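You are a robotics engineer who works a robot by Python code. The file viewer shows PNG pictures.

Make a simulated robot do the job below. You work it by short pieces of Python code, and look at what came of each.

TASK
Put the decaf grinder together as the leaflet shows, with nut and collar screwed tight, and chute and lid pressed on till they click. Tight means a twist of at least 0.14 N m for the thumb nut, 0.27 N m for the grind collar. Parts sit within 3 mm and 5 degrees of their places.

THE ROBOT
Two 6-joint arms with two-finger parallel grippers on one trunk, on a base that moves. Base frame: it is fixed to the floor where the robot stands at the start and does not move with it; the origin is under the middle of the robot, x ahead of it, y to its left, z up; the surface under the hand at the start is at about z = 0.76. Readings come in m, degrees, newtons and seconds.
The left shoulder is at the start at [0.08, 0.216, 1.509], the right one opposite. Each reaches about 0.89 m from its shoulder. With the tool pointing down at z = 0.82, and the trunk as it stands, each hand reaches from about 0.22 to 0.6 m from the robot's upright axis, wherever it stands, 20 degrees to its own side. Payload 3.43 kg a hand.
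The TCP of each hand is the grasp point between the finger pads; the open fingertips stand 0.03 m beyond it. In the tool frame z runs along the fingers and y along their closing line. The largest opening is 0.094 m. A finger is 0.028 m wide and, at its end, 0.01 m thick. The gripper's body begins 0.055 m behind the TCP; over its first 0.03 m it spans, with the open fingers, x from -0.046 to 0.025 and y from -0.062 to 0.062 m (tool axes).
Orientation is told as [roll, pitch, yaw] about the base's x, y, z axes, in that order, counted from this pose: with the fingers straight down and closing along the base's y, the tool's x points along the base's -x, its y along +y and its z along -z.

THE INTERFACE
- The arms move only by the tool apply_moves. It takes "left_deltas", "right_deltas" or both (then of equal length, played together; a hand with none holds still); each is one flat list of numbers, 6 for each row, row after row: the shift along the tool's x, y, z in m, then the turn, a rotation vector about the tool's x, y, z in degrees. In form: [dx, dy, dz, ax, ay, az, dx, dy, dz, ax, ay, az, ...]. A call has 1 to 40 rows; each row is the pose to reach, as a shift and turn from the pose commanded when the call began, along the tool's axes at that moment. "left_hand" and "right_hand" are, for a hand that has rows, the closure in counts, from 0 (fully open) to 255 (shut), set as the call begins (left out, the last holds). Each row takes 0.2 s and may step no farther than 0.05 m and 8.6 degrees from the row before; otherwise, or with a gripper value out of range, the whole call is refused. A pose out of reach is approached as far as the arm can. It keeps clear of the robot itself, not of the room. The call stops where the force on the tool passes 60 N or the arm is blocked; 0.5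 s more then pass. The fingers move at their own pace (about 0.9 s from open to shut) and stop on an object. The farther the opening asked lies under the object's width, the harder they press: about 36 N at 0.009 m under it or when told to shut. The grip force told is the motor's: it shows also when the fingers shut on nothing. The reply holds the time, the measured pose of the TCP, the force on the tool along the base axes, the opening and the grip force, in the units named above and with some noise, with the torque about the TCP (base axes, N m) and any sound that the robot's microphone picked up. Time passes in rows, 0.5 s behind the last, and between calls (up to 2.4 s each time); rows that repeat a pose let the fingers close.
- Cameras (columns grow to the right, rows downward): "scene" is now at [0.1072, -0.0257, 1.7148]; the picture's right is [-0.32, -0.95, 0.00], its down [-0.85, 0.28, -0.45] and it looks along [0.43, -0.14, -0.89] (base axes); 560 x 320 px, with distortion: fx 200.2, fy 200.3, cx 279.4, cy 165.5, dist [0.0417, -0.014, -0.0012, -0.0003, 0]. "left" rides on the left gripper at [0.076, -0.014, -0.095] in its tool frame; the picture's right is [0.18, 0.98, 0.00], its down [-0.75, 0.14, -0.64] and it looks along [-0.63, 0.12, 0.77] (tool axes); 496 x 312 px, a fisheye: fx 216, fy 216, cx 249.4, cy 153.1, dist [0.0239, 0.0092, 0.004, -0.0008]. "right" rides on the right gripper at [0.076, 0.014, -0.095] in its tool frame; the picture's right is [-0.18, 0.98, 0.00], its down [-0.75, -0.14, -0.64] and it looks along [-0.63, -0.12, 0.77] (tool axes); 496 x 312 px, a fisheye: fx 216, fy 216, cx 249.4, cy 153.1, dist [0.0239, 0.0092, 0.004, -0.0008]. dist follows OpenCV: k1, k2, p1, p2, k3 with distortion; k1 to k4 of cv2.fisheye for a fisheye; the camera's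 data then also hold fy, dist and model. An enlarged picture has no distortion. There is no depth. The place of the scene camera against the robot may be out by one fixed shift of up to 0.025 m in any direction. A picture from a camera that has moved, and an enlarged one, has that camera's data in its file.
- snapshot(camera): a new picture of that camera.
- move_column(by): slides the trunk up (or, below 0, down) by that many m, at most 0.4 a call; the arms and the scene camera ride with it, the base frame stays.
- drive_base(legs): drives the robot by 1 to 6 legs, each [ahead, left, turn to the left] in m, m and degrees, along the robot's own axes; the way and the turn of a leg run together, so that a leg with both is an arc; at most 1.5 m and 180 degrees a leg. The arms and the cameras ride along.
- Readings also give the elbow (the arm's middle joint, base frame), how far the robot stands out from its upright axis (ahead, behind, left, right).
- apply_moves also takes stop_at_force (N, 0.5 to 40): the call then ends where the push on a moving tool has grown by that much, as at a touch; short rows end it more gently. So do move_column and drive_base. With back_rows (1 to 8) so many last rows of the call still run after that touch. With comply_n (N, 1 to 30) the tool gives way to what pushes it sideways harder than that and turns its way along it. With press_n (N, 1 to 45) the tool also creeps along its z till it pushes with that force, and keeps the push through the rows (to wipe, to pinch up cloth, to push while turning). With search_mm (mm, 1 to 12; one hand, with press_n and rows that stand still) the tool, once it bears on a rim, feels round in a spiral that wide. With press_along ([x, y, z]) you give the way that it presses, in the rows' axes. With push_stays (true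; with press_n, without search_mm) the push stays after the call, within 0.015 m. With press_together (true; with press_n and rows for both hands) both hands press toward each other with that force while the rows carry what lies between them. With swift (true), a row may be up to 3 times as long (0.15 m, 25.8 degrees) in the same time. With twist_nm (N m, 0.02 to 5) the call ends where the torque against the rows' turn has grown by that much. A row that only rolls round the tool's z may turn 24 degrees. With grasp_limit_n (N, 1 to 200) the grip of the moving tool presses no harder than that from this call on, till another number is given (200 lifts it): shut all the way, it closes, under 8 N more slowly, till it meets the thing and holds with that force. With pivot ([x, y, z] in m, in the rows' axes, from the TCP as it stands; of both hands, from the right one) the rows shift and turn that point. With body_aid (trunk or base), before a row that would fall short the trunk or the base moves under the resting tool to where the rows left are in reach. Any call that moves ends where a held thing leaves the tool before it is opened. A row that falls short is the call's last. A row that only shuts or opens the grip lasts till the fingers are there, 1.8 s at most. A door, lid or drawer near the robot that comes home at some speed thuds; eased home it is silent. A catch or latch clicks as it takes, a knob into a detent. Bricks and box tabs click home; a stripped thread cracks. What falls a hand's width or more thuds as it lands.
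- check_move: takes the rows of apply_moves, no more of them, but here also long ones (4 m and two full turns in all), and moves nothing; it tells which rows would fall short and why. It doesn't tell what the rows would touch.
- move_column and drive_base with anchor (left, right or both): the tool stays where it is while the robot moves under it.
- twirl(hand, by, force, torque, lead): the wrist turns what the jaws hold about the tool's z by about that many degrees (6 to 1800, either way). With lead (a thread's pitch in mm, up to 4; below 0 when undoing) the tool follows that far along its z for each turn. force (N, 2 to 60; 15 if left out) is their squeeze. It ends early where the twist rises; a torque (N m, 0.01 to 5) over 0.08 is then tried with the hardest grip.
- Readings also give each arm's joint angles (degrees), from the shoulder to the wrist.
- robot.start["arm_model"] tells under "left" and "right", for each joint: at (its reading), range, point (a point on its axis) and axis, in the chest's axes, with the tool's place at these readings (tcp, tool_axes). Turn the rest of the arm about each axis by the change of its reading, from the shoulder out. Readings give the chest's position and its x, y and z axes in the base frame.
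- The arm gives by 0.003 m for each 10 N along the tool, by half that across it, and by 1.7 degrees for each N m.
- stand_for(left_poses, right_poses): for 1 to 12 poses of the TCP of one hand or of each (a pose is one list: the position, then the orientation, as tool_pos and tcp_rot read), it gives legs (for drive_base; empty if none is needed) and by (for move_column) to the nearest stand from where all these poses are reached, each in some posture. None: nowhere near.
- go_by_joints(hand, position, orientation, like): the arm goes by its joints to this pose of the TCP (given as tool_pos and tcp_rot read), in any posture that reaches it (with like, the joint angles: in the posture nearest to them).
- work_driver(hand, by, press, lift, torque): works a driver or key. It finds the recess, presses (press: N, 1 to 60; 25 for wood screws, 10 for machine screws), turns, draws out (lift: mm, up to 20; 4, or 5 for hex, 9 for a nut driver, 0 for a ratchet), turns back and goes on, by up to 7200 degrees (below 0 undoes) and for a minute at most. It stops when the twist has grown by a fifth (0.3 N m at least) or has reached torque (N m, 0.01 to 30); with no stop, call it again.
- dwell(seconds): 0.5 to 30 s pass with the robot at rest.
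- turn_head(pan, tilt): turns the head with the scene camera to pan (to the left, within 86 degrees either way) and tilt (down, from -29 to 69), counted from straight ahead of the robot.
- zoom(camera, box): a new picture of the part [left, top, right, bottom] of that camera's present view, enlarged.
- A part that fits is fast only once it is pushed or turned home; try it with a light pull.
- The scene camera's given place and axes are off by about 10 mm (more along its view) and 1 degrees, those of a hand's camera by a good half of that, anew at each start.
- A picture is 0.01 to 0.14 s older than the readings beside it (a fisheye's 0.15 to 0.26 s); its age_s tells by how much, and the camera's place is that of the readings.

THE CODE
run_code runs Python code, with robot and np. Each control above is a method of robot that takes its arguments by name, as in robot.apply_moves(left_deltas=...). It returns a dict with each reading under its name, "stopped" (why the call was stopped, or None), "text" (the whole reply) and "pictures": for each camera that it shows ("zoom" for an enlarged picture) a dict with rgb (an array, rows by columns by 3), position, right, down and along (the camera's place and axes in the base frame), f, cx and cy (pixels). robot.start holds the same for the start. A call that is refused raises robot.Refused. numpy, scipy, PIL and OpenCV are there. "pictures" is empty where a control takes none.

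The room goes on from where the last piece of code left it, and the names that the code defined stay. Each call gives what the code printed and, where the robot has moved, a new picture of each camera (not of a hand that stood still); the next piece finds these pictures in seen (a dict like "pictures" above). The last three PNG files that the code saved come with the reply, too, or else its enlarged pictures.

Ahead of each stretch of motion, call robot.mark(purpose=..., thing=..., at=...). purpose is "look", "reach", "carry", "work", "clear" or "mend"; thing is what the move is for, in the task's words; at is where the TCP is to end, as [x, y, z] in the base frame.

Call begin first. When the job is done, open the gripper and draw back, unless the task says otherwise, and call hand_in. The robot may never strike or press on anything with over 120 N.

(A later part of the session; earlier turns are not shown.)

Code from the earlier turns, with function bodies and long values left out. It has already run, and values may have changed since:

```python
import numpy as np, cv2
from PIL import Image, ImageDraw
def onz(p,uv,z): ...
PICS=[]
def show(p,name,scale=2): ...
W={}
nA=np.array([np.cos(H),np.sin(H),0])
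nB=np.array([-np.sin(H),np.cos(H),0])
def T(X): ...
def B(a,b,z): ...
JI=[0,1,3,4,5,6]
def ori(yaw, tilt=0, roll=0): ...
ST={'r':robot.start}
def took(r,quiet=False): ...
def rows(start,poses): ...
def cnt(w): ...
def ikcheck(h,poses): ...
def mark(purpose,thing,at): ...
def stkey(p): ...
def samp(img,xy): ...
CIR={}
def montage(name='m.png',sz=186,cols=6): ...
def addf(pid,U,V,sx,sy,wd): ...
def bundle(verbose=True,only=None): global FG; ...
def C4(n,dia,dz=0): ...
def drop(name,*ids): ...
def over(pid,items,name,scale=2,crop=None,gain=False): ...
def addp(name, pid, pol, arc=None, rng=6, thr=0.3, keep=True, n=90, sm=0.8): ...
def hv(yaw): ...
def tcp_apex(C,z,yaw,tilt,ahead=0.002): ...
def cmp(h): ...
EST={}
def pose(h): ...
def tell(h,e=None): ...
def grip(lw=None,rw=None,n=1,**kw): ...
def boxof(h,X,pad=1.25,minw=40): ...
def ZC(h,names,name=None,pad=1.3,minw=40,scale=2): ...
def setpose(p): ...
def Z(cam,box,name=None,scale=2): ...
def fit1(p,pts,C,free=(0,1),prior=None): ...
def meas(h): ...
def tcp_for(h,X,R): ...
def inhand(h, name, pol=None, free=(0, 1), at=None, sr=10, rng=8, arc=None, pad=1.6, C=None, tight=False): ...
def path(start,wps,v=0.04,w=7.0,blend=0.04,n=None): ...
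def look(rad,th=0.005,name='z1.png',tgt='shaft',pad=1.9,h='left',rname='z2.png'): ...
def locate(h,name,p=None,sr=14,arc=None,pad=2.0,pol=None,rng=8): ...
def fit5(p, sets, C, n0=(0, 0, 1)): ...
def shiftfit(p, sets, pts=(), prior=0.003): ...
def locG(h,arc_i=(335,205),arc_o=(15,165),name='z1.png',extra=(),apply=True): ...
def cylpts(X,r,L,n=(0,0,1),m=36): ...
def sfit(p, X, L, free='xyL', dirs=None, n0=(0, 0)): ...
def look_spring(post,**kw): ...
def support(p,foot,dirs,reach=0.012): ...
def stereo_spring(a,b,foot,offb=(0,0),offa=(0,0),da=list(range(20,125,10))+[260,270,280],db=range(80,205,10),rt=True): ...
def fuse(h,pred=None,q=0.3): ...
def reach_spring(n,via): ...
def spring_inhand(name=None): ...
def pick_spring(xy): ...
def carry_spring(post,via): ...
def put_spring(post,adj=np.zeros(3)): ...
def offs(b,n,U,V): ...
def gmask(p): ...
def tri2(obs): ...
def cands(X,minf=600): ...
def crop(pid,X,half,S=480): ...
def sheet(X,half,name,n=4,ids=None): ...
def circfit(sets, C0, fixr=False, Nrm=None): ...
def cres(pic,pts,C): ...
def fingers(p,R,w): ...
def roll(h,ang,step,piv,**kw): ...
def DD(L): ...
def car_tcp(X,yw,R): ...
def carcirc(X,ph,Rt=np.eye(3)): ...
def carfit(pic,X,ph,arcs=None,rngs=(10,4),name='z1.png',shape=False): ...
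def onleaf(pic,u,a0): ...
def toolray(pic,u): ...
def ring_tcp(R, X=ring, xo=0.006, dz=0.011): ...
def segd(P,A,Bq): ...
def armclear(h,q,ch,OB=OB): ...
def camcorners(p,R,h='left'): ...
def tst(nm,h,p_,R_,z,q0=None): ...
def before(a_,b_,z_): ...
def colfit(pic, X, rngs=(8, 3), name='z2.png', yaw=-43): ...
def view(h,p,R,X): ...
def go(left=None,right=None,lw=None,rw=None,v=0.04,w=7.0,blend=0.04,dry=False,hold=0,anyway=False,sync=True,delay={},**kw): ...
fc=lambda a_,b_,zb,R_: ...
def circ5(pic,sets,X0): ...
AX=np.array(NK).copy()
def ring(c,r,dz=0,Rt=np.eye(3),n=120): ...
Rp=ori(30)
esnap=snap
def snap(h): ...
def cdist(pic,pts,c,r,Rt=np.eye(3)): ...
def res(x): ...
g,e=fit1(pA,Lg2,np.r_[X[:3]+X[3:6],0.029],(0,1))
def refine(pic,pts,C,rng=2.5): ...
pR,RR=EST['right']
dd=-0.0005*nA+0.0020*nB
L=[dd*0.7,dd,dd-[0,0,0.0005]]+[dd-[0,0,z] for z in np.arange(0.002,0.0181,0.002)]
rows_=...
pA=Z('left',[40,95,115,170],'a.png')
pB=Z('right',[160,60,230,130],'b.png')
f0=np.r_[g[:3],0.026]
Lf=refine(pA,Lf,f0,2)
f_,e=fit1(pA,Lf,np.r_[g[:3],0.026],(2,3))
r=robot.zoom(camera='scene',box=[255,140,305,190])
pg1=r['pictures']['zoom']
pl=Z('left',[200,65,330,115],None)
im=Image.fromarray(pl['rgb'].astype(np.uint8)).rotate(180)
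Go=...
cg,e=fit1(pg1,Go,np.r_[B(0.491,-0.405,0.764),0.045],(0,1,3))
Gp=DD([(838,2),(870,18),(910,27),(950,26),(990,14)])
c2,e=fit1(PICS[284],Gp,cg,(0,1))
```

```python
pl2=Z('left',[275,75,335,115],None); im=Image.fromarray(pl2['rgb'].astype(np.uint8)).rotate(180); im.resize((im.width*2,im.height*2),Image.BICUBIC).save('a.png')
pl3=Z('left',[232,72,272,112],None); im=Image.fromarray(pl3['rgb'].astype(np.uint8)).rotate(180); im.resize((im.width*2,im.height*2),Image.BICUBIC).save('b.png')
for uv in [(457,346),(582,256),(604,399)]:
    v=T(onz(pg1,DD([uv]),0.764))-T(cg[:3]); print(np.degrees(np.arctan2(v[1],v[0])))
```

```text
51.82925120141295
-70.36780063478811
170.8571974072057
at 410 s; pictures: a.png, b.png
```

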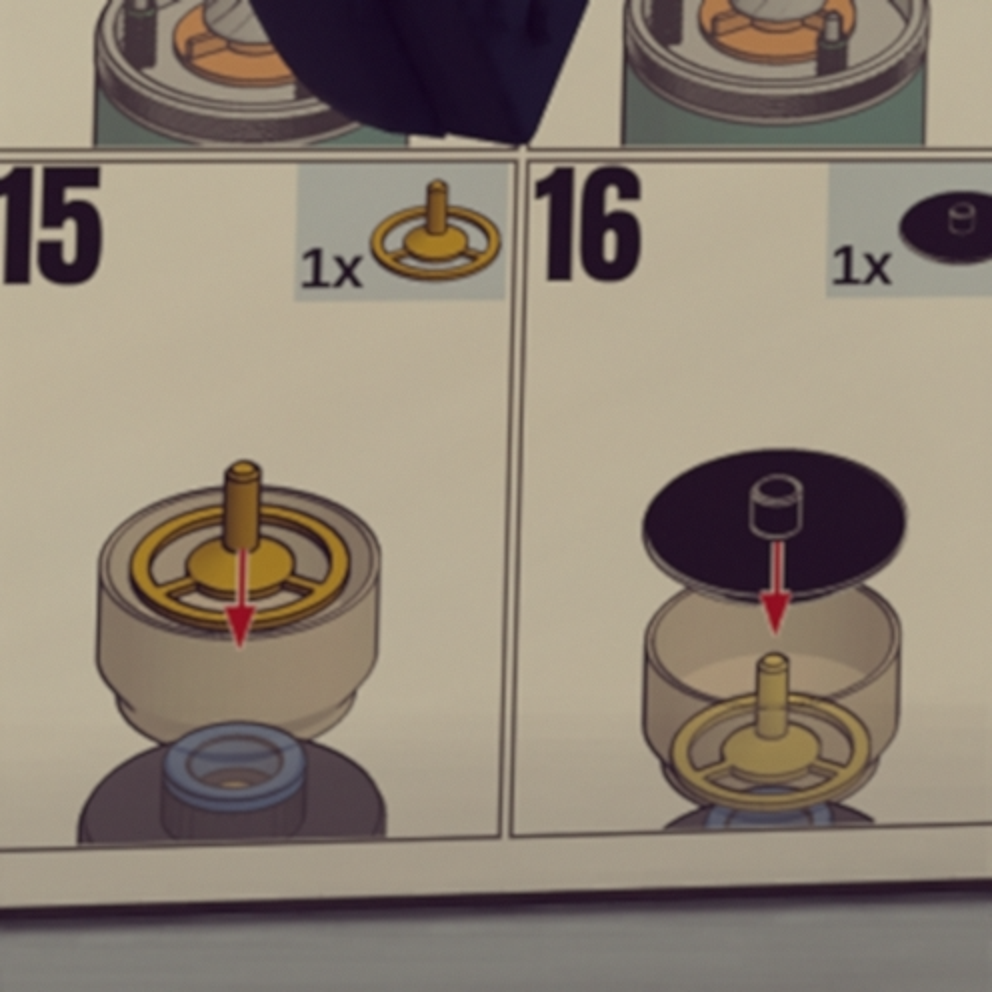

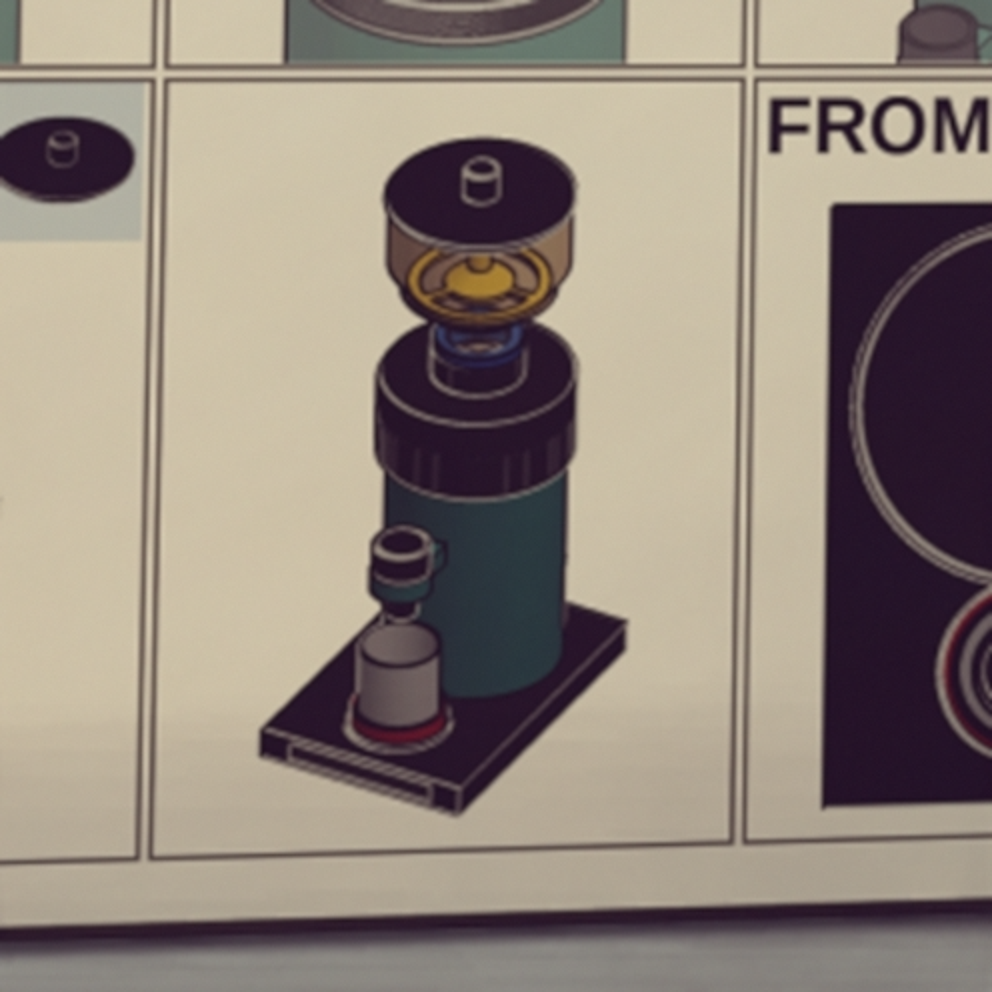

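```python
pd1=Z('right',[345,3,405,63],'a.png')
r=robot.zoom(camera='scene',box=[145,250,200,296]); pd2=r['pictures']['zoom']; pd2['cam']='scene'; pd2['id']=len(PICS); PICS.append(pd2); setpose(pd2); show(pd2,'b.png')
print(pd1['id'],pd2['id'])
```

```text
298 299
at 410 s; pictures: a.png, b.png
```

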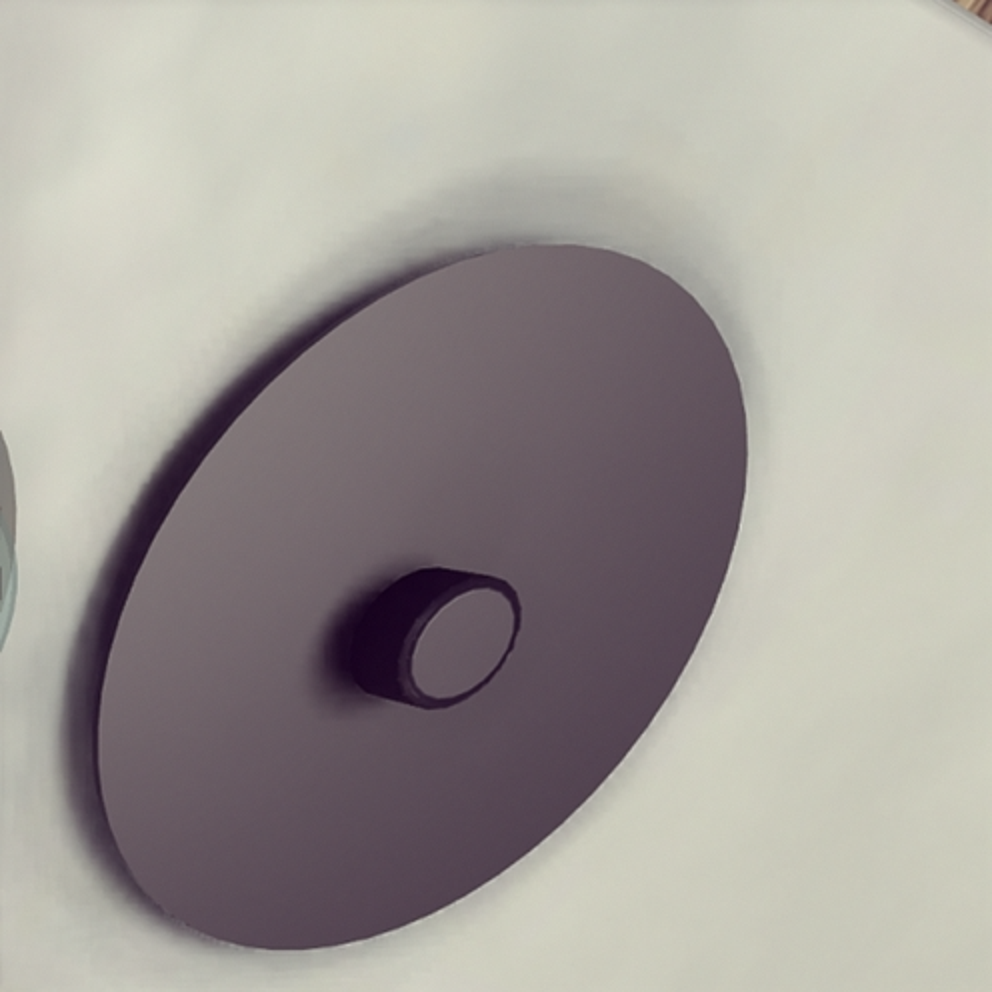

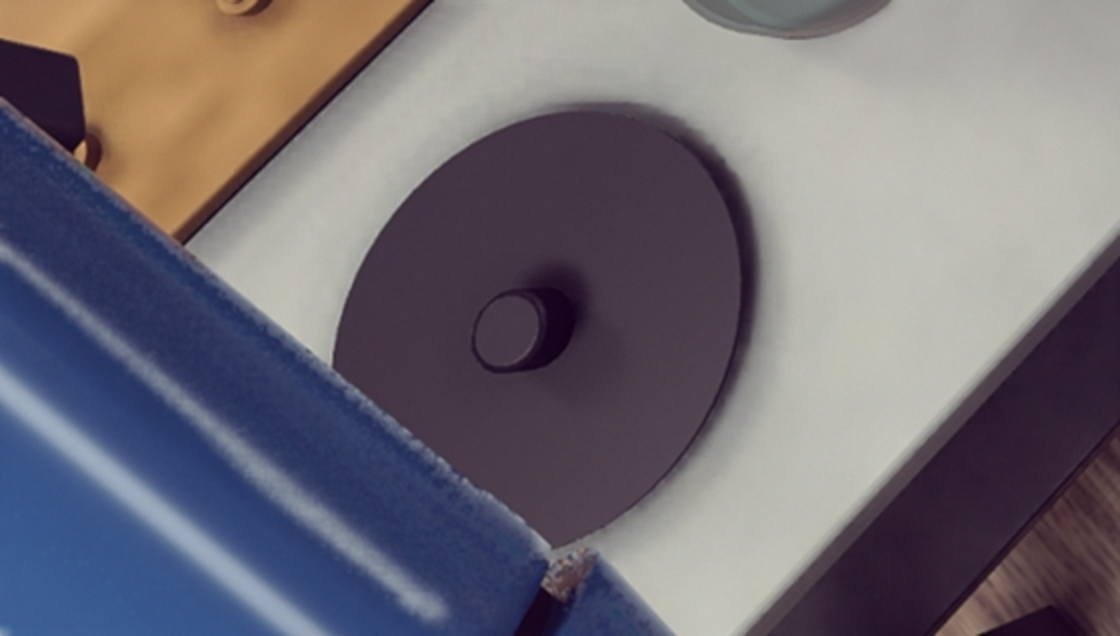

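```python
Lo=DD([(560,245),(640,260),(710,320),(745,410),(738,540),(690,665),(600,785),(480,885),(370,937),(280,950),(200,933),(125,868),(99,760),(113,640),(165,520),(250,400),(350,315),(460,260)])
cl,e=fit1(pd1,Lo,np.r_[B(0.49,0.252,0.77),0.057],(0,1,3)); Lo=refine(pd1,Lo,cl); cl,e=fit1(pd1,Lo,cl,(0,1,3)); print('disc',T(cl[:3]),cl[3],e)
Lo2=DD([(334,355),(352,285),(400,205),(470,145),(540,115),(610,113),(680,145),(725,205),(740,290),(725,375),(685,450),(630,510)])
cl2,e=fit1(pd2,Lo2,cl,(0,1,3)); print('scene',T(cl2[:3]),cl2[3],e)
Kt=DD([(488,588),(510,597),(517,622),(505,660),(475,688),(440,701),(417,690),(412,660),(425,625),(455,598)])
k_,e=fit1(pd1,Kt,np.r_[cl[:2],0.788,0.009],(2,3)); print('knob top',T(k_[:3]),k_[3],e)
over(pd1['id'],[ring(cl[:3],cl[3]),ring(k_[:3],k_[3]),ring(cl[:3],0.0105),ring(k_[:3]-[0,0,0.001],0.0105)],'a.png',gain=True)
q0l=np.array(ST['r']['left_joint angles'])
for tl in (22,26):
    for yaw in (20,0,-30,-50,-70):
        tst(f'lid pick t{tl} y{yaw}','left',np.r_[cl[:2],0.80],ori(yaw,tl),1.505,q0l)
    for z in (1.15,1.18):
        tst(f'lid place t{tl} z{z}','left',np.r_[AX[:2],z],ori(-29,tl),1.505,q0l)
```

```text
disc [0.4894 0.2547 0.77  ] 0.059305065527289307 0.06601566398967083
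scene [0.4838 0.2513 0.77  ] 0.05916961709883424 0.2947516963817425
knob top [0.4894 0.2547 0.7895] 0.009286381182024019 0.23128058478812666
lid pick t22 y20 1.505 0.0 [ 50. -24.  89.  -0. -43.   1.] elbow [0.1621 0.1378 1.1601]
lid pick t22 y0 1.505 0.0 [ 59. -24.  88.  15. -46. -37.] elbow [0.1748 0.123  1.1583]
lid pick t22 y-30 1.505 0.0 [ 68. -19.  86.  24. -60. -78.] elbow [0.2041 0.1246 1.1511]
lid pick t22 y-50 1.505 0.0 [ 69. -16.  83.  24. -69. -98.] elbow [0.2236 0.1376 1.1463]
lid pick t22 y-70 1.505 0.0 [  68.  -12.   80.   21.  -76. -115.] elbow [0.2422 0.1535 1.1429]
lid place t22 z1.15 1.505 0.0 [  -0.    8.  125.   -0. -111.    1.] elbow [0.3446 0.1345 1.1508]
lid place t22 z1.18 1.505 4.0 [  -0.   10.  128.   -0. -115.    1.] elbow [0.3575 0.127  1.1547]
lid pick t26 y20 1.505 0.0 [ 50. -26.  88.  -0. -37.   1.] elbow [0.155  0.1353 1.1627]
lid pick t26 y0 1.505 0.0 [ 61. -25.  88.  20. -42. -44.] elbow [0.1718 0.1157 1.1603]
lid pick t26 y-30 1.505 0.0 [ 71. -20.  85.  29. -60. -85.] elbow [0.2069 0.1197 1.1514]
lid pick t26 y-50 1.505 0.0 [  73.  -15.   81.   28.  -70. -103.] elbow [0.2285 0.1369 1.1457]
lid pick t26 y-70 1.505 0.0 [  71.  -11.   78.   25.  -78. -119.] elbow [0.2489 0.1568 1.1422]
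lid place t26 z1.15 1.505 0.0 [  -0.    5.  127.   -1. -106.    1.] elbow [0.3317 0.142  1.1476]
lid place t26 z1.18 1.505 0.0 [  -0.    8.  130.   -1. -112.    1.] elbow [0.3493 0.1318 1.1521]
at 410 s; pictures: a.png
```

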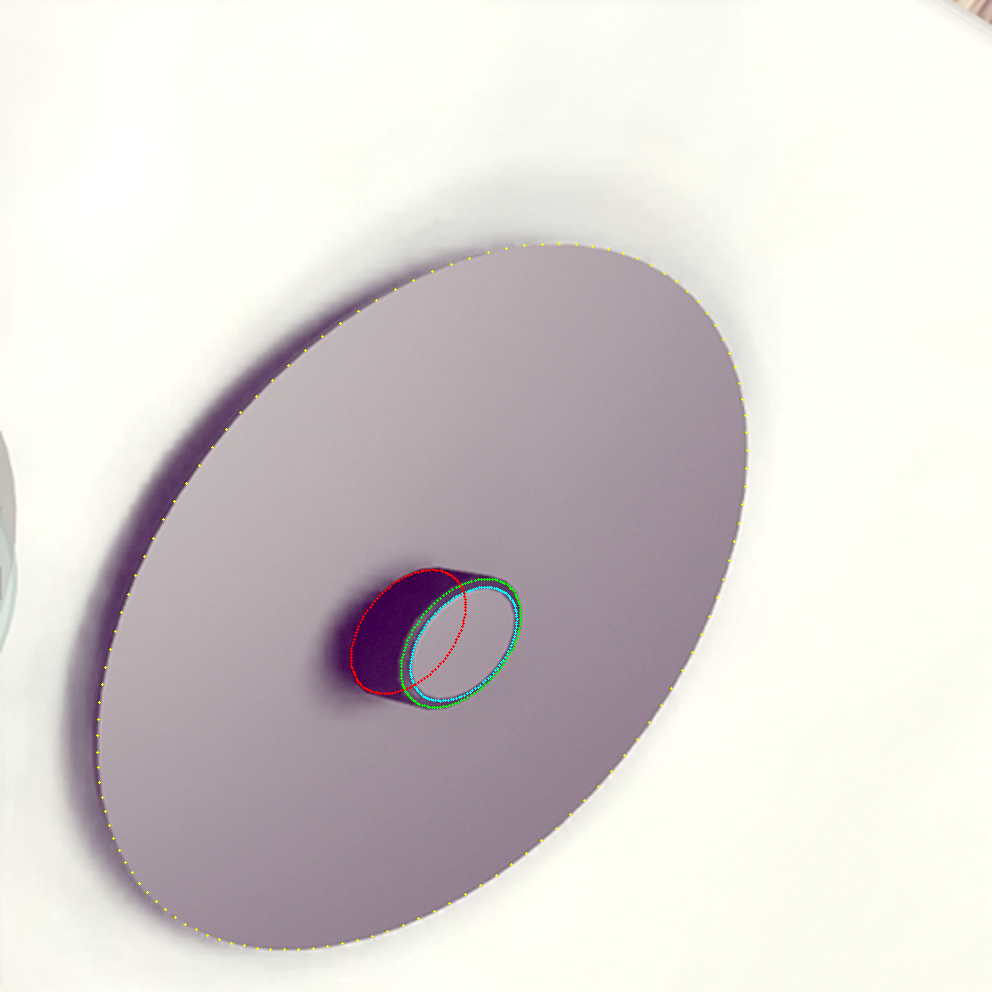

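```python
CIR['lid']=cl.copy(); CIR['guard']=np.r_[B(0.494,-0.411,0.764),0.045]
pR,RR=EST['right']
Rg=ori(8,11); Rl=ori(-35,24)
def tipat(X,R,d=0.03): return np.array(X[:3])-R[:,2]*d
gh=tipat(np.r_[CIR['guard'][:2],0.852],Rg)
lh=tipat(np.r_[cl[:2],0.835],Rl)
print(T(gh),T(lh))
wr=[(pR+[0,0,0.052],Rp,0.012),(B(0.60,-0.13,1.16),ori(22,8),0.05),(B(0.525,-0.36,1.02),ori(12,11),0.05),(gh,Rg)]
wl=[(lh,Rl)]
A=go(right=wr,left=wl,delay={'right':3},v=0.04,dry=True)
for p_,R_ in A['right']:
    tp=p_+R_[:,2]*0.03; print(T(tp).round(3), round(np.linalg.norm((tp-AX)[:2]),3))
lg=tipat(np.r_[cl[:2],0.779],Rl)
A=go(left=[(lh,Rl),(lg,Rl)],dry=True)
```

```text
[ 0.4883 -0.4118  0.8814] [0.4794 0.2617 0.8624]
left rows 21 ik worst 0.0 qmin [ 32. -25.   0. 100.   7. -93. -84.] qmax [ 72. -14.   0. 129.  25. -73. -16.]
right rows 21 ik worst 0.0 qmin [ -51.   16.    0.   62.   -0. -115.  -39.] qmax [  0.  44.   0.  93.   7. -72.  -9.]
left hand would fall short: row 3, 4, 5, 6, 7, 8, 9, 10, 11, 12, 13, 14, 15, 16, 17, 18, 19, 20, 21 (row 3: the arm would meet the robot's body; short by 0.009 m and 1.0 degrees; no clear posture reaches the last pose from here; it does with the base 0.071 m ahead and 0.071 to the left; it does with the tool turned by [-18.0, 20.0, -12.0] degrees about the base axes; with body_aid the robot looks for a place from which the rows are in reach)
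[0.609 0.016 1.077] 0.054
[0.609 0.016 1.077] 0.054
[0.609 0.016 1.077] 0.054
[0.609 0.016 1.095] 0.054
[0.609 0.004 1.129] 0.045
[ 0.607 -0.035  1.129] 0.028
[ 0.606 -0.076  1.13 ] 0.052
[ 0.603 -0.115  1.126] 0.089
[ 0.596 -0.153  1.114] 0.127
[ 0.585 -0.187  1.095] 0.162
[ 0.575 -0.22   1.075] 0.197
[ 0.564 -0.254  1.054] 0.232
[ 0.553 -0.287  1.034] 0.267
[ 0.543 -0.32   1.014] 0.302
[ 0.532 -0.35   0.989] 0.334
[ 0.522 -0.371  0.956] 0.357
[ 0.512 -0.386  0.919] 0.374
[ 0.502 -0.4    0.882] 0.391
[ 0.496 -0.408  0.86 ] 0.4
[ 0.494 -0.411  0.853] 0.404
[ 0.494 -0.411  0.852] 0.404
left rows 11 ik worst 0.0 qmin [ 33. -25.   0.  86.   8. -92. -89.] qmax [ 72. -16.   0. 129.  26. -64. -19.]
left hand would fall short: row 2, 3, 4, 5, 6, 7, 8, 9, 10, 11 (row 2: the arm would meet the robot's body; short by 0.029 m and 2.0 degrees; no clear posture reaches the last pose from here; it does with the base 0.1 m ahead and 0.0 to the left; it does with the tool turned by [-9.0, 10.0, -6.0] degrees about the base axes; with body_aid the robot looks for a place from which the rows are in reach)
at 410 s; pictures: scene
```

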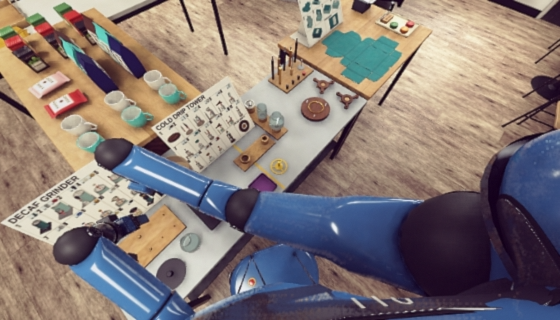

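```python
def ckl(wps,h='left'):
    st=EST[h]; P=path(st,wps,0.04,7.0,0.04); t=robot.check_move(**{h+'_deltas':rows(st,P)})['text']; e,Q=ikcheck(h,P); return len(P),round(e,1),Q[-1][JI].round(),t[:170]
for yaw in (-60,-75,-90,-105,-120):
    Rl=ori(yaw,24); lh=tipat(np.r_[cl[:2],0.835],Rl); lg=tipat(np.r_[cl[:2],0.779],Rl)
    print(yaw,ckl([(lh,Rl),(lg,Rl)]))
print(robot.start['arm_model']['left']['range'])
```

```text
-60 (11, np.float64(0.0), array([  72.,  -13.,   82.,   24.,  -75., -110.]), "left hand would fall short: row 2, 3, 4, 5, 6, 7, 8, 9, 10, 11 (row 2: the arm would meet the robot's body; short by 0.03 m and 5.0 degrees; no clear posture reaches the ")
-75 (13, np.float64(0.0), array([  70.,  -10.,   79.,   22.,  -81., -122.]), "left hand would fall short: row 2, 3, 4, 5, 6, 7, 8, 9, 10, 11, 12, 13 (row 2: the arm would meet the robot's body; short by 0.017 m and 4.0 degrees; another posture of t")
-90 (15, np.float64(0.0), array([  67.,   -7.,   76.,   19.,  -85., -132.]), "left hand would fall short: row 2, 3, 4, 5, 6, 7, 8, 9, 10, 11, 12, 13, 14, 15 (row 2: the arm would meet the robot's body; short by 0.007 m and 2.0 degrees; another post")
-105 (17, np.float64(0.0), array([  64.,   -4.,   73.,   15.,  -88., -143.]), "left hand would fall short: row 3, 4, 5, 6, 7, 8, 9, 10, 11, 12, 13, 14, 15, 16, 17 (row 3: the arm would meet the robot's body; short by 0.022 m and 8.0 degrees; another")
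-120 (20, np.float64(0.0), array([  60.,   -1.,   70.,   11.,  -90., -153.]), "left hand would fall short: row 3, 4, 5, 6, 7, 8, 9, 10, 11, 12, 13, 14, 15, 16, 17, 18, 19, 20 (row 3: the arm would meet the robot's body; short by 0.01 m and 4.0 degre")
[[-107.0, 107.0], [-66.0, 124.0], [0.0, 0.0], [2.0, 147.0], [-164.0, 164.0], [-115.0, 115.0], [-172.0, 172.0]]
at 410 s; pictures: scene
```

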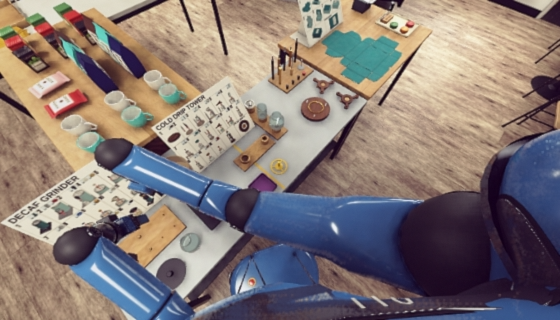

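```python
pR,RR=EST['right']
wr=[(pR+[0,0,0.056],Rp,0.008),(B(0.60,-0.13,1.165),ori(22,9),0.05),(B(0.525,-0.36,1.02),ori(12,11),0.05),(gh,Rg)]
P=[(pR-[0,0,0.0005],RR)]*3+path((pR,RR),[(pR+[0,0,0.05],Rp)],0.025,7,0.04)
print(len(P))
mark('clear','hopper',pR+[0,0,0.056])
A=go(right=wr,delay={'right':3},v=0.035,dry=True)
for p_,R_ in A['right'][:10]:
    tp=p_+R_[:,2]*0.03; print(T(tp).round(3), round(np.linalg.norm((tp-AX)[:2]),3))
```

```text
8
right rows 24 ik worst 0.9 qmin [ -51.   16.    0.   62.   -0. -115.  -39.] qmax [  0.  45.   0.  94.   7. -72.  -9.]
every row is in reach
[0.609 0.016 1.077] 0.054
[0.609 0.016 1.077] 0.054
[0.609 0.016 1.077] 0.054
[0.609 0.016 1.092] 0.054
[0.609 0.015 1.127] 0.054
[ 0.608 -0.015  1.133] 0.032
[ 0.607 -0.049  1.134] 0.032
[ 0.606 -0.083  1.134] 0.058
[ 0.603 -0.116  1.131] 0.09
[ 0.597 -0.148  1.121] 0.122
at 410 s; pictures: scene
```

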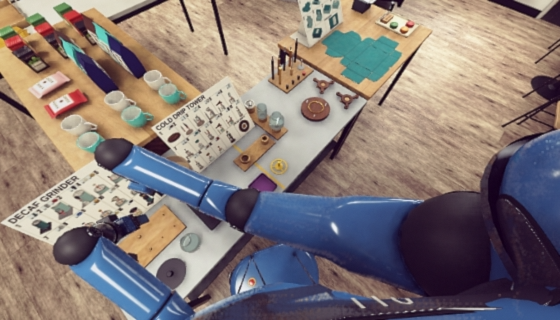

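```python
def play(Pl=None,Pr=None,lw=None,rw=None,hold=0,dry=False,**kw):
    args={}; A={}
    for h,P in(('left',Pl),('right',Pr)):
        if P: A[h]=list(P)
    N=max(len(a) for a in A.values())+hold
    for h in A:
        A[h]+= [A[h][-1]]*(N-len(A[h])); args[h+'_deltas']=rows(EST[h],A[h])
    ck=robot.check_move(**args)['text']
    if dry or 'short' in ck: print(N,ck)
    if dry: return A
    if 'would fall short' in ck: raise RuntimeError('not moved')
    if lw is not None: args['left_hand']=cnt(lw)
    if rw is not None: args['right_hand']=cnt(rw)
    st={h:EST[h] for h in A}
    r=took(robot.apply_moves(**args,**kw))
    for h in A:
        d=np.linalg.norm(A[h][-1][0]-st[h][0])
        tell(h,fuse(h,None if (r['stopped'] or 'press_n' in kw or 'comply_n' in kw) else A[h][-1],q=0.02+2*d))
    return r
pR,RR=EST['right']
P=[(pR-[0,0,0.0005],RR)]*3+[(pR+[0,0,0.012],RR),(pR+[0,0,0.034],RR),(pR+[0,0,0.055],ori(30,1.5)),(pR+[0,0,0.064]-0.008*nB,ori(29,4))]
P+=path(P[-1],[(B(0.60,-0.13,1.168),ori(22,9),0.05),(B(0.525,-0.36,1.02),ori(12,11),0.05),(gh,Rg)],0.04,7,0.04)
print([T(p_).round(3) for p_,_ in P[5:11]])
mark('reach','finger guard',tipat(np.r_[CIR['guard'][:2],0.79],Rg))
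play(Pr=P,rw=0.032,hold=2,grasp_limit_n=200)
pg2=ZC('right',['guard',CIR['guard'][:3]+[0,0,0.05]],'a.png',pad=1.3)
pA=Z('left',[22,100,112,190],'b.png')
```

```text
[array([0.609, 0.016, 1.162]), array([0.609, 0.008, 1.171]), array([ 0.608, -0.01 ,  1.171]), array([ 0.605, -0.05 ,  1.17 ]), array([ 0.603, -0.09 ,  1.169]), array([ 0.597, -0.128,  1.162])]
t 416.0 stopped None | right joints allow a turn about the tool's z of: [210.0, -130.0]
right T [ 0.488  -0.4118  0.8818] ytr [ 8.16 10.92 -0.01] dev [-0.9  0.   0.9] F [ 0.  -0.9 -0.5] M [-0.03 -0.02 -0.02] w 0.032 g 0.0 q [  0  17  64   7 -73 -39]
Traceback (most recent call last):
  File "code215", line 26, in <module>
    pg2=ZC('right',['guard',CIR['guard'][:3]+[0,0,0.05]],'a.png',pad=1.3)
TypeError: unhashable type: 'numpy.ndarray'
at 416 s; pictures: scene, right
```

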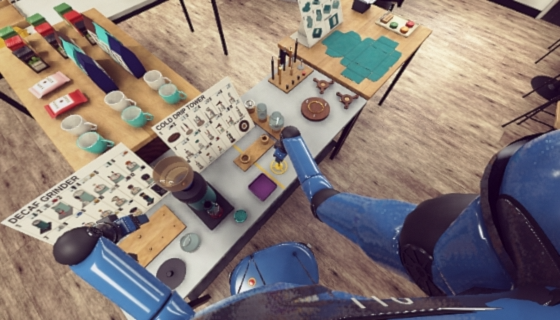

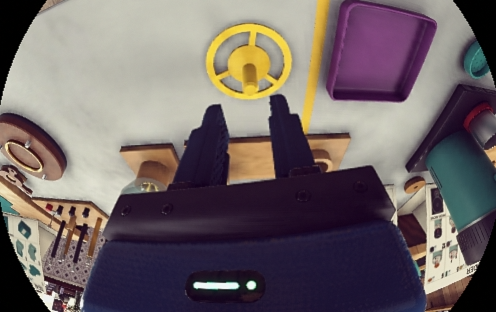

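```python
pg2=Z('right',[198,14,300,116],'a.png')
pA=Z('left',[40,95,115,170],'b.png')
pA2=Z('left',[5,130,110,250],'c.png')
print(pg2['id'],pA['id'],pA2['id'])
```

```text
300 301 302
at 416 s; pictures: a.png, b.png, c.png
```

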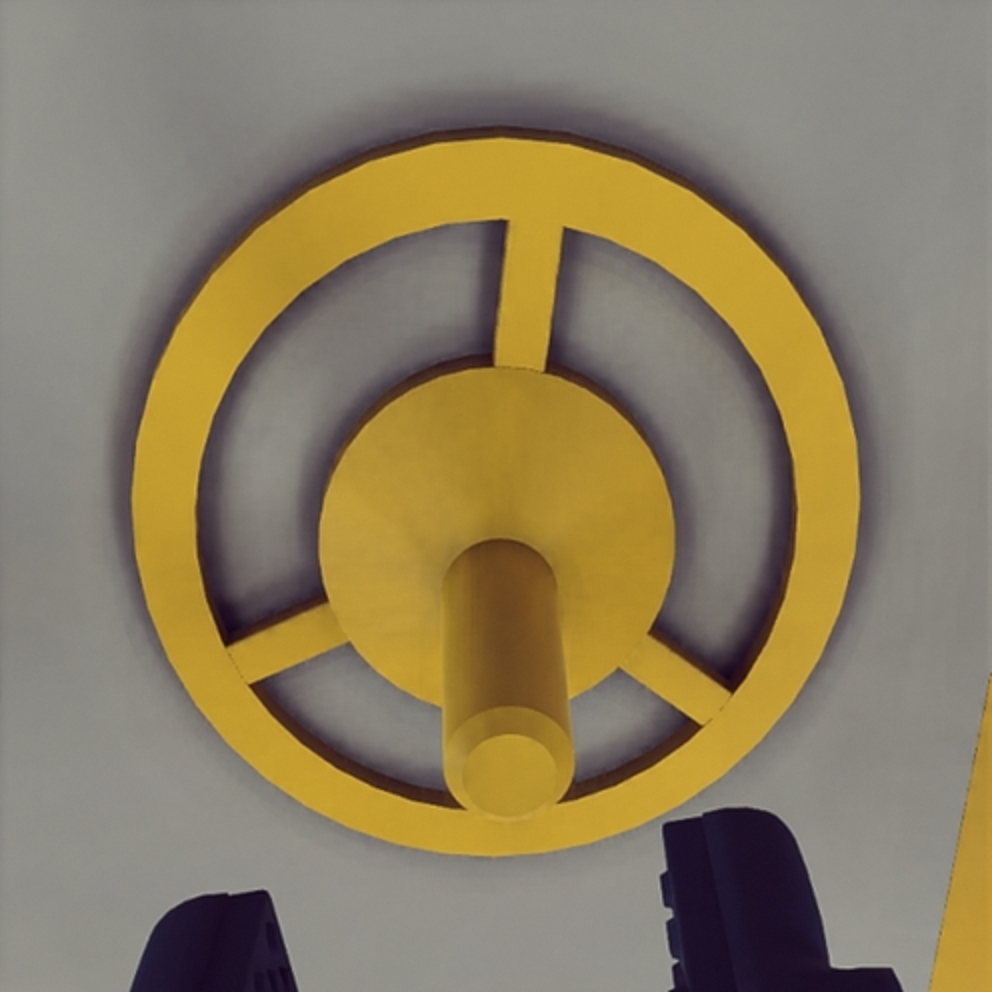

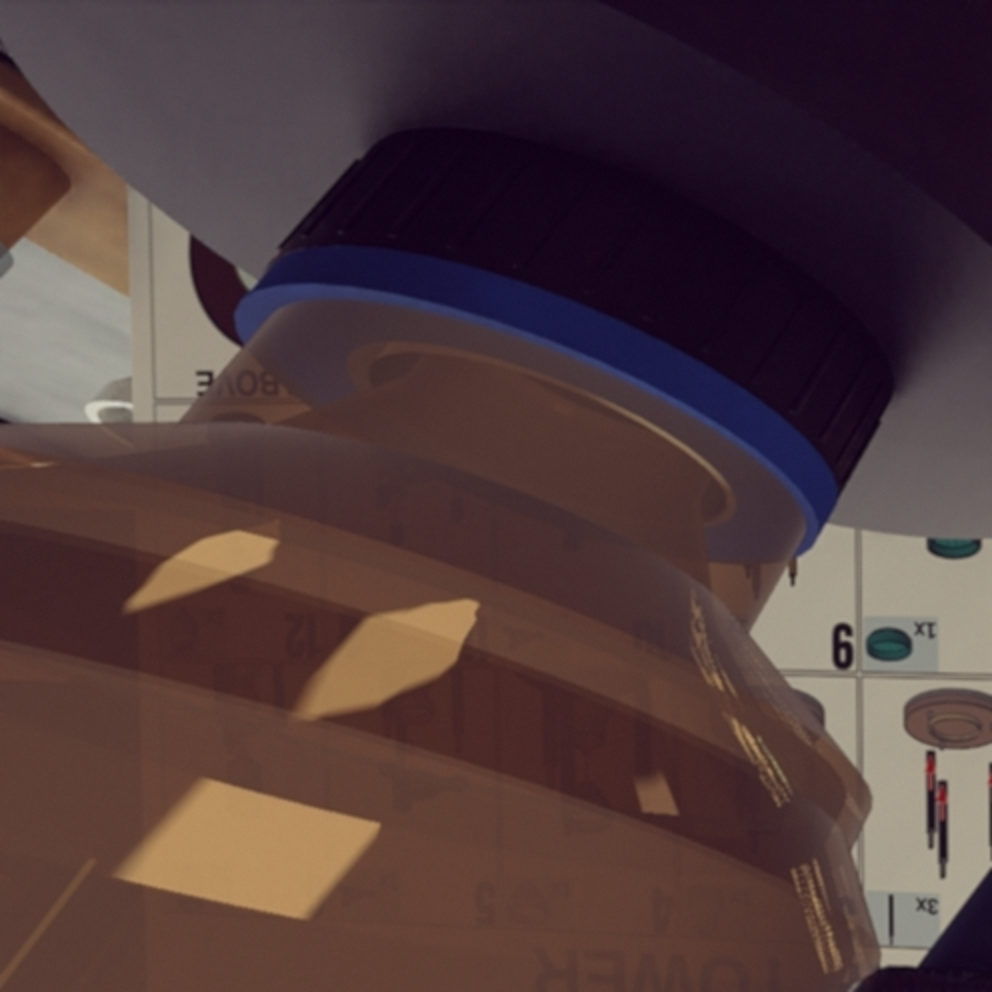

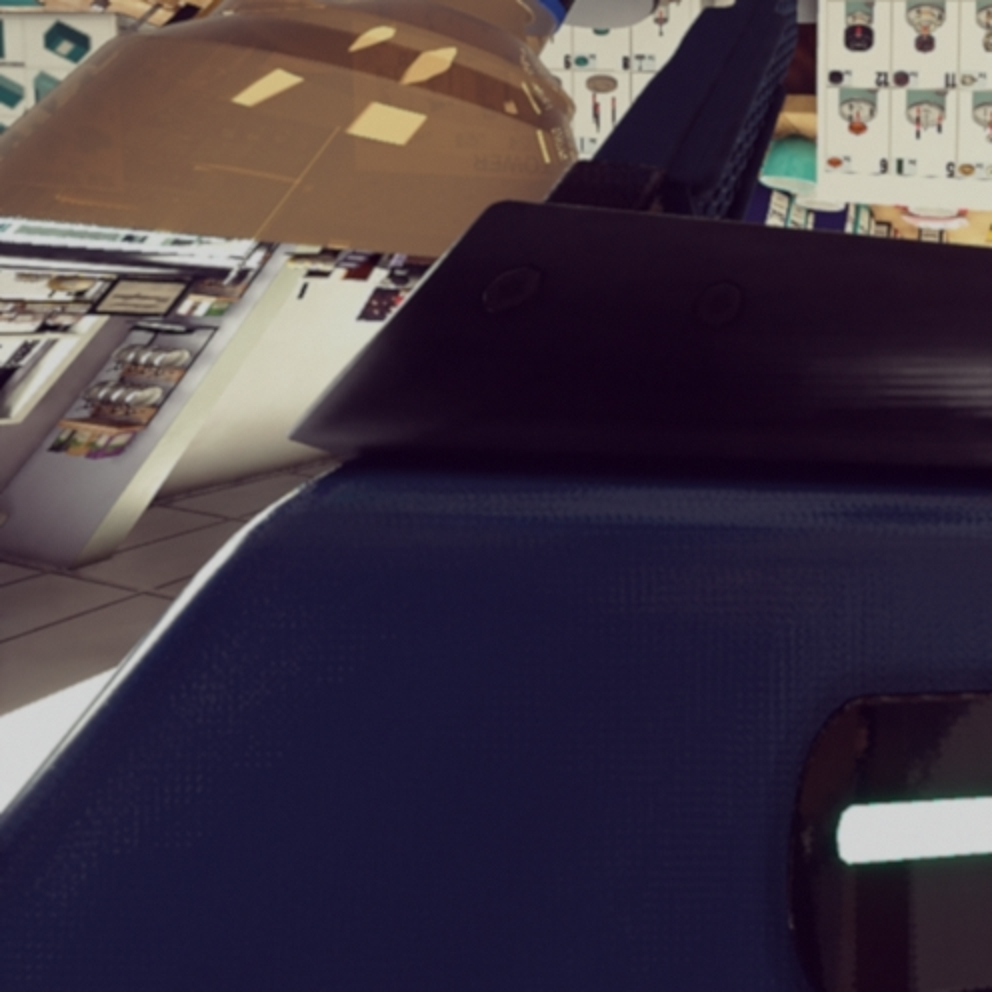

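```python
Go=DD([(133,500),(148,400),(195,305),(280,210),(390,153),(500,138),(610,152),(720,213),(805,308),(848,410),(860,500),(838,620),(780,725),(690,805),(590,847),(495,856),(400,845),(300,800),(210,718),(152,610)])
cg,e=fit1(pg2,Go,np.r_[CIR['guard'][:2],0.7635,0.045],(0,1,3)); Go=refine(pg2,Go,cg); cg,e=fit1(pg2,Go,cg,(0,1,3)); print('ring',T(cg[:3]),cg[3],e)
St=DD([(462,778),(476,747),(510,734),(543,747),(557,778),(543,808),(510,820),(476,808)])
s_,e=fit1(pg2,St,np.r_[cg[:2],0.812,0.005],(2,3)); print('stem top',T(s_[:3]),s_[3],e)
Sb=DD([(443,585),(460,553),(500,538),(540,553),(557,585)])
b_,e=fit1(pg2,Sb,np.r_[cg[:2],0.775,0.007],(2,3)); print('stem foot',T(b_[:3]),b_[3],e)
for uv in [(535,225),(238,666),(718,708)]:
    v=T(onz(pg2,DD([uv]),0.7635))-T(cg[:3]); print(np.degrees(np.arctan2(v[1],v[0])))
CIR['guard']=cg
gg=tipat(np.r_[cg[:2],0.787],Rg); print(T(gg))
over(pg2['id'],[ring(cg[:3],cg[3]),ring(s_[:3],s_[3]),ring(b_[:3],b_[3])]+fingers(gg,Rg,0.032),'a.png')
print(ckl([(gg,Rg)],'right'))
```

```text
ring [ 0.4971 -0.4084  0.7635] 0.044883949434582605 0.20750684888717658
stem top [ 0.4971 -0.4084  0.812 ] 0.005162830755710134 0.4849810423806557
stem foot [ 0.4971 -0.4084  0.7733] 0.007007498146476692 0.2909226044005941
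171.39455628830953
-68.97678848011395
51.88343920366986
[ 0.4914 -0.4092  0.8164]
(5, np.float64(0.0), array([ -0.,  24.,  40.,   8., -55., -41.]), 'every row is in reach')
at 416 s; pictures: scene, a.png
```

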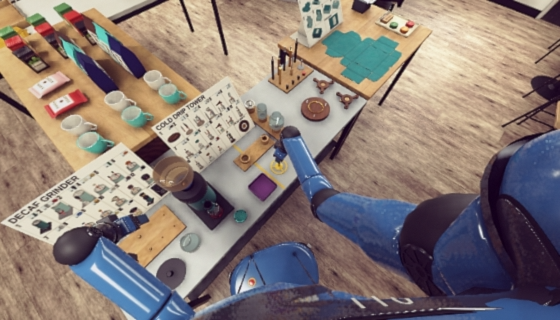

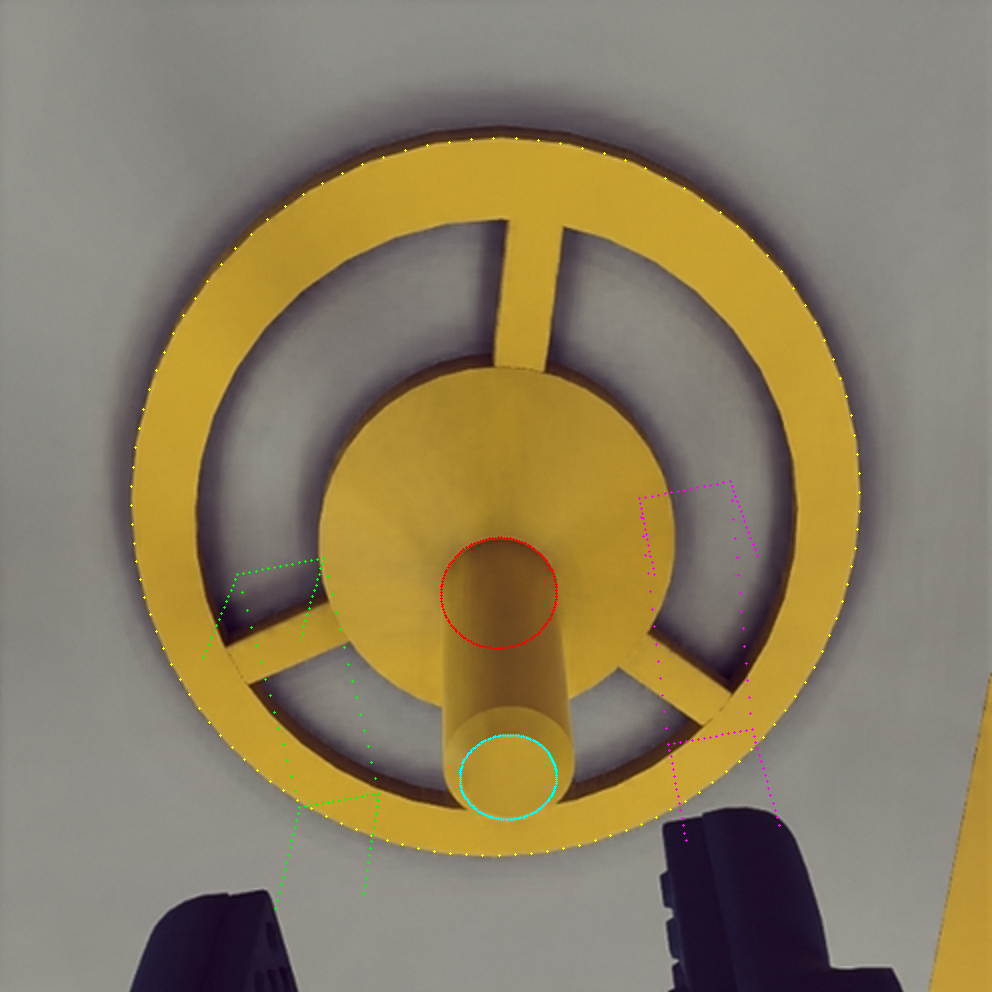

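```python
gg=tipat(np.r_[(cg[:3]+0.0025*hv(8))[:2],0.785],Rg)
mark('reach','finger guard',gg)
go(right=[(gg,Rg)],v=0.022,hold=1)
pg3=Z('right',[185,30,315,160],'a.png')
over(pg3['id'],[ring(cg[:3],cg[3]),ring(s_[:3],s_[3]),ring(b_[:3],b_[3])]+fingers(*EST['right'],0.032),'a.png')
```

```text
t 417.5 stopped None | right joints allow a turn about the tool's z of: [210.0, -130.0]
right T [ 0.4939 -0.4088  0.8145] ytr [ 8.08 10.91  0.03] dev [-0.1 -0.1  0.2] F [-0.2 -0.   0.2] M [-0.02  0.01 -0.02] w 0.032 g 0.1 q [ -1  25  38   8 -55 -41]
at 418 s; pictures: scene, right, a.png
```

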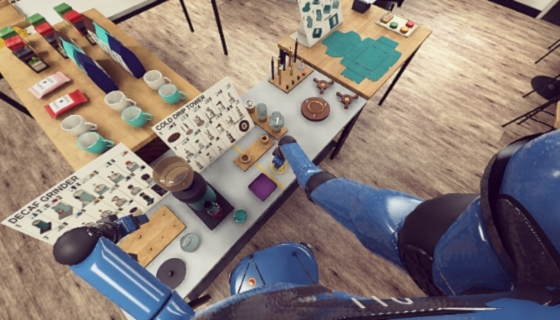

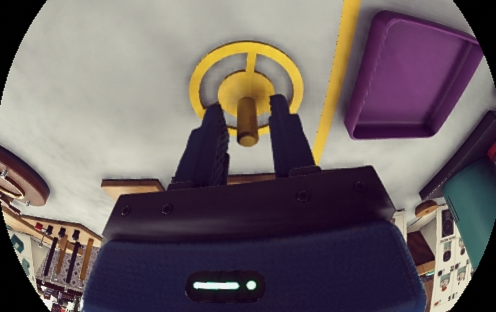

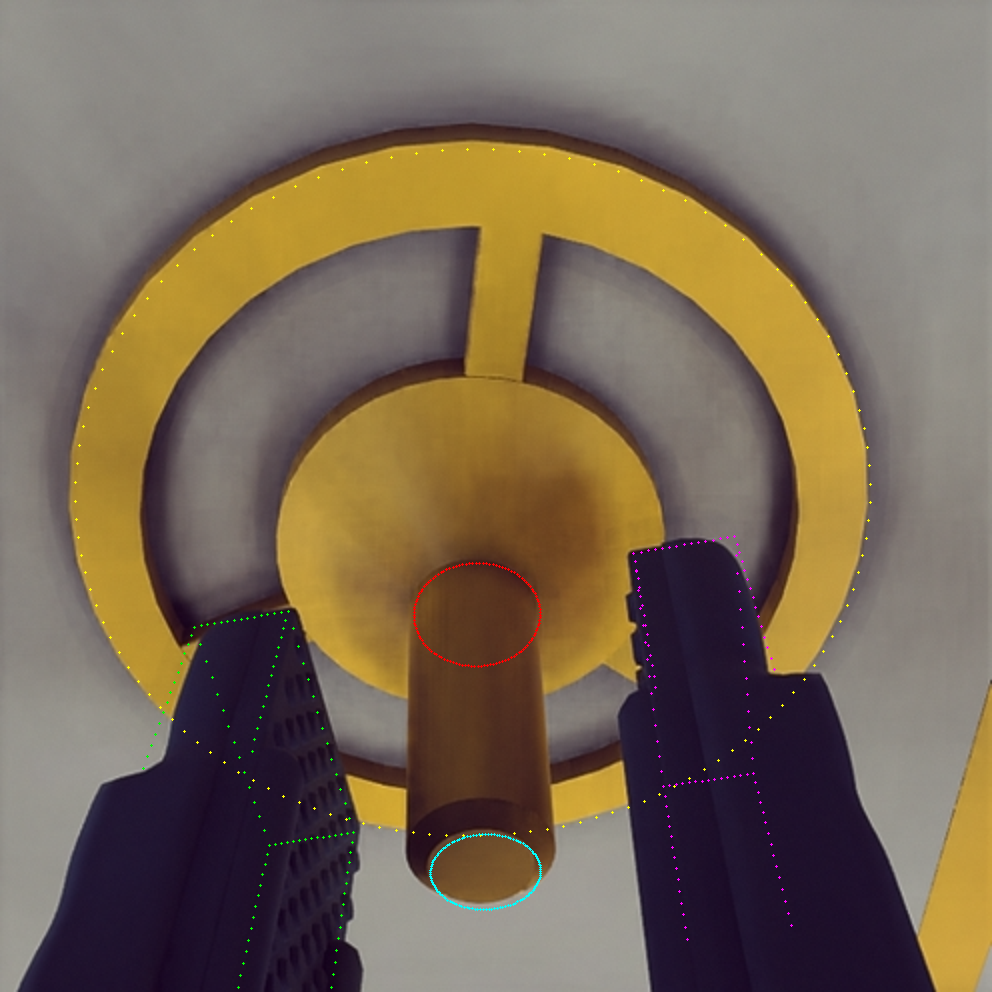

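```python
grip(rw=0.0,n=2,grasp_limit_n=25)
pg4=Z('right',[185,30,315,160],'a.png')
s1=esnap(pg4,ring(cg[:3],cg[3],n=72),7,thr=4); s1=s1[np.isfinite(s1[:,0])]; s1=s1[s1[:,1]<300][:,:2]
Gi=DD([(143,490),(160,400),(215,320),(300,263),(400,232),(600,248),(690,297),(760,375),(795,470)])
im=over(pg4['id'],[ring(cg[:3],cg[3]),ring(s_[:3],s_[3]),ring(b_[:3],b_[3])],'a.png')
```

```text
t 419.3 stopped None | right joints allow a turn about the tool's z of: [210.0, -130.0]
right T [ 0.4938 -0.4088  0.8145] ytr [ 8.14 10.86  0.04] dev [-0.6 -0.1  0.6] F [-0.5  0.4  0.7] M [ 0.02  0.05 -0.01] w 0.0127 g 22.2 q [ -1  25  39   8 -55 -41]
at 419 s; pictures: scene, right, a.png
```

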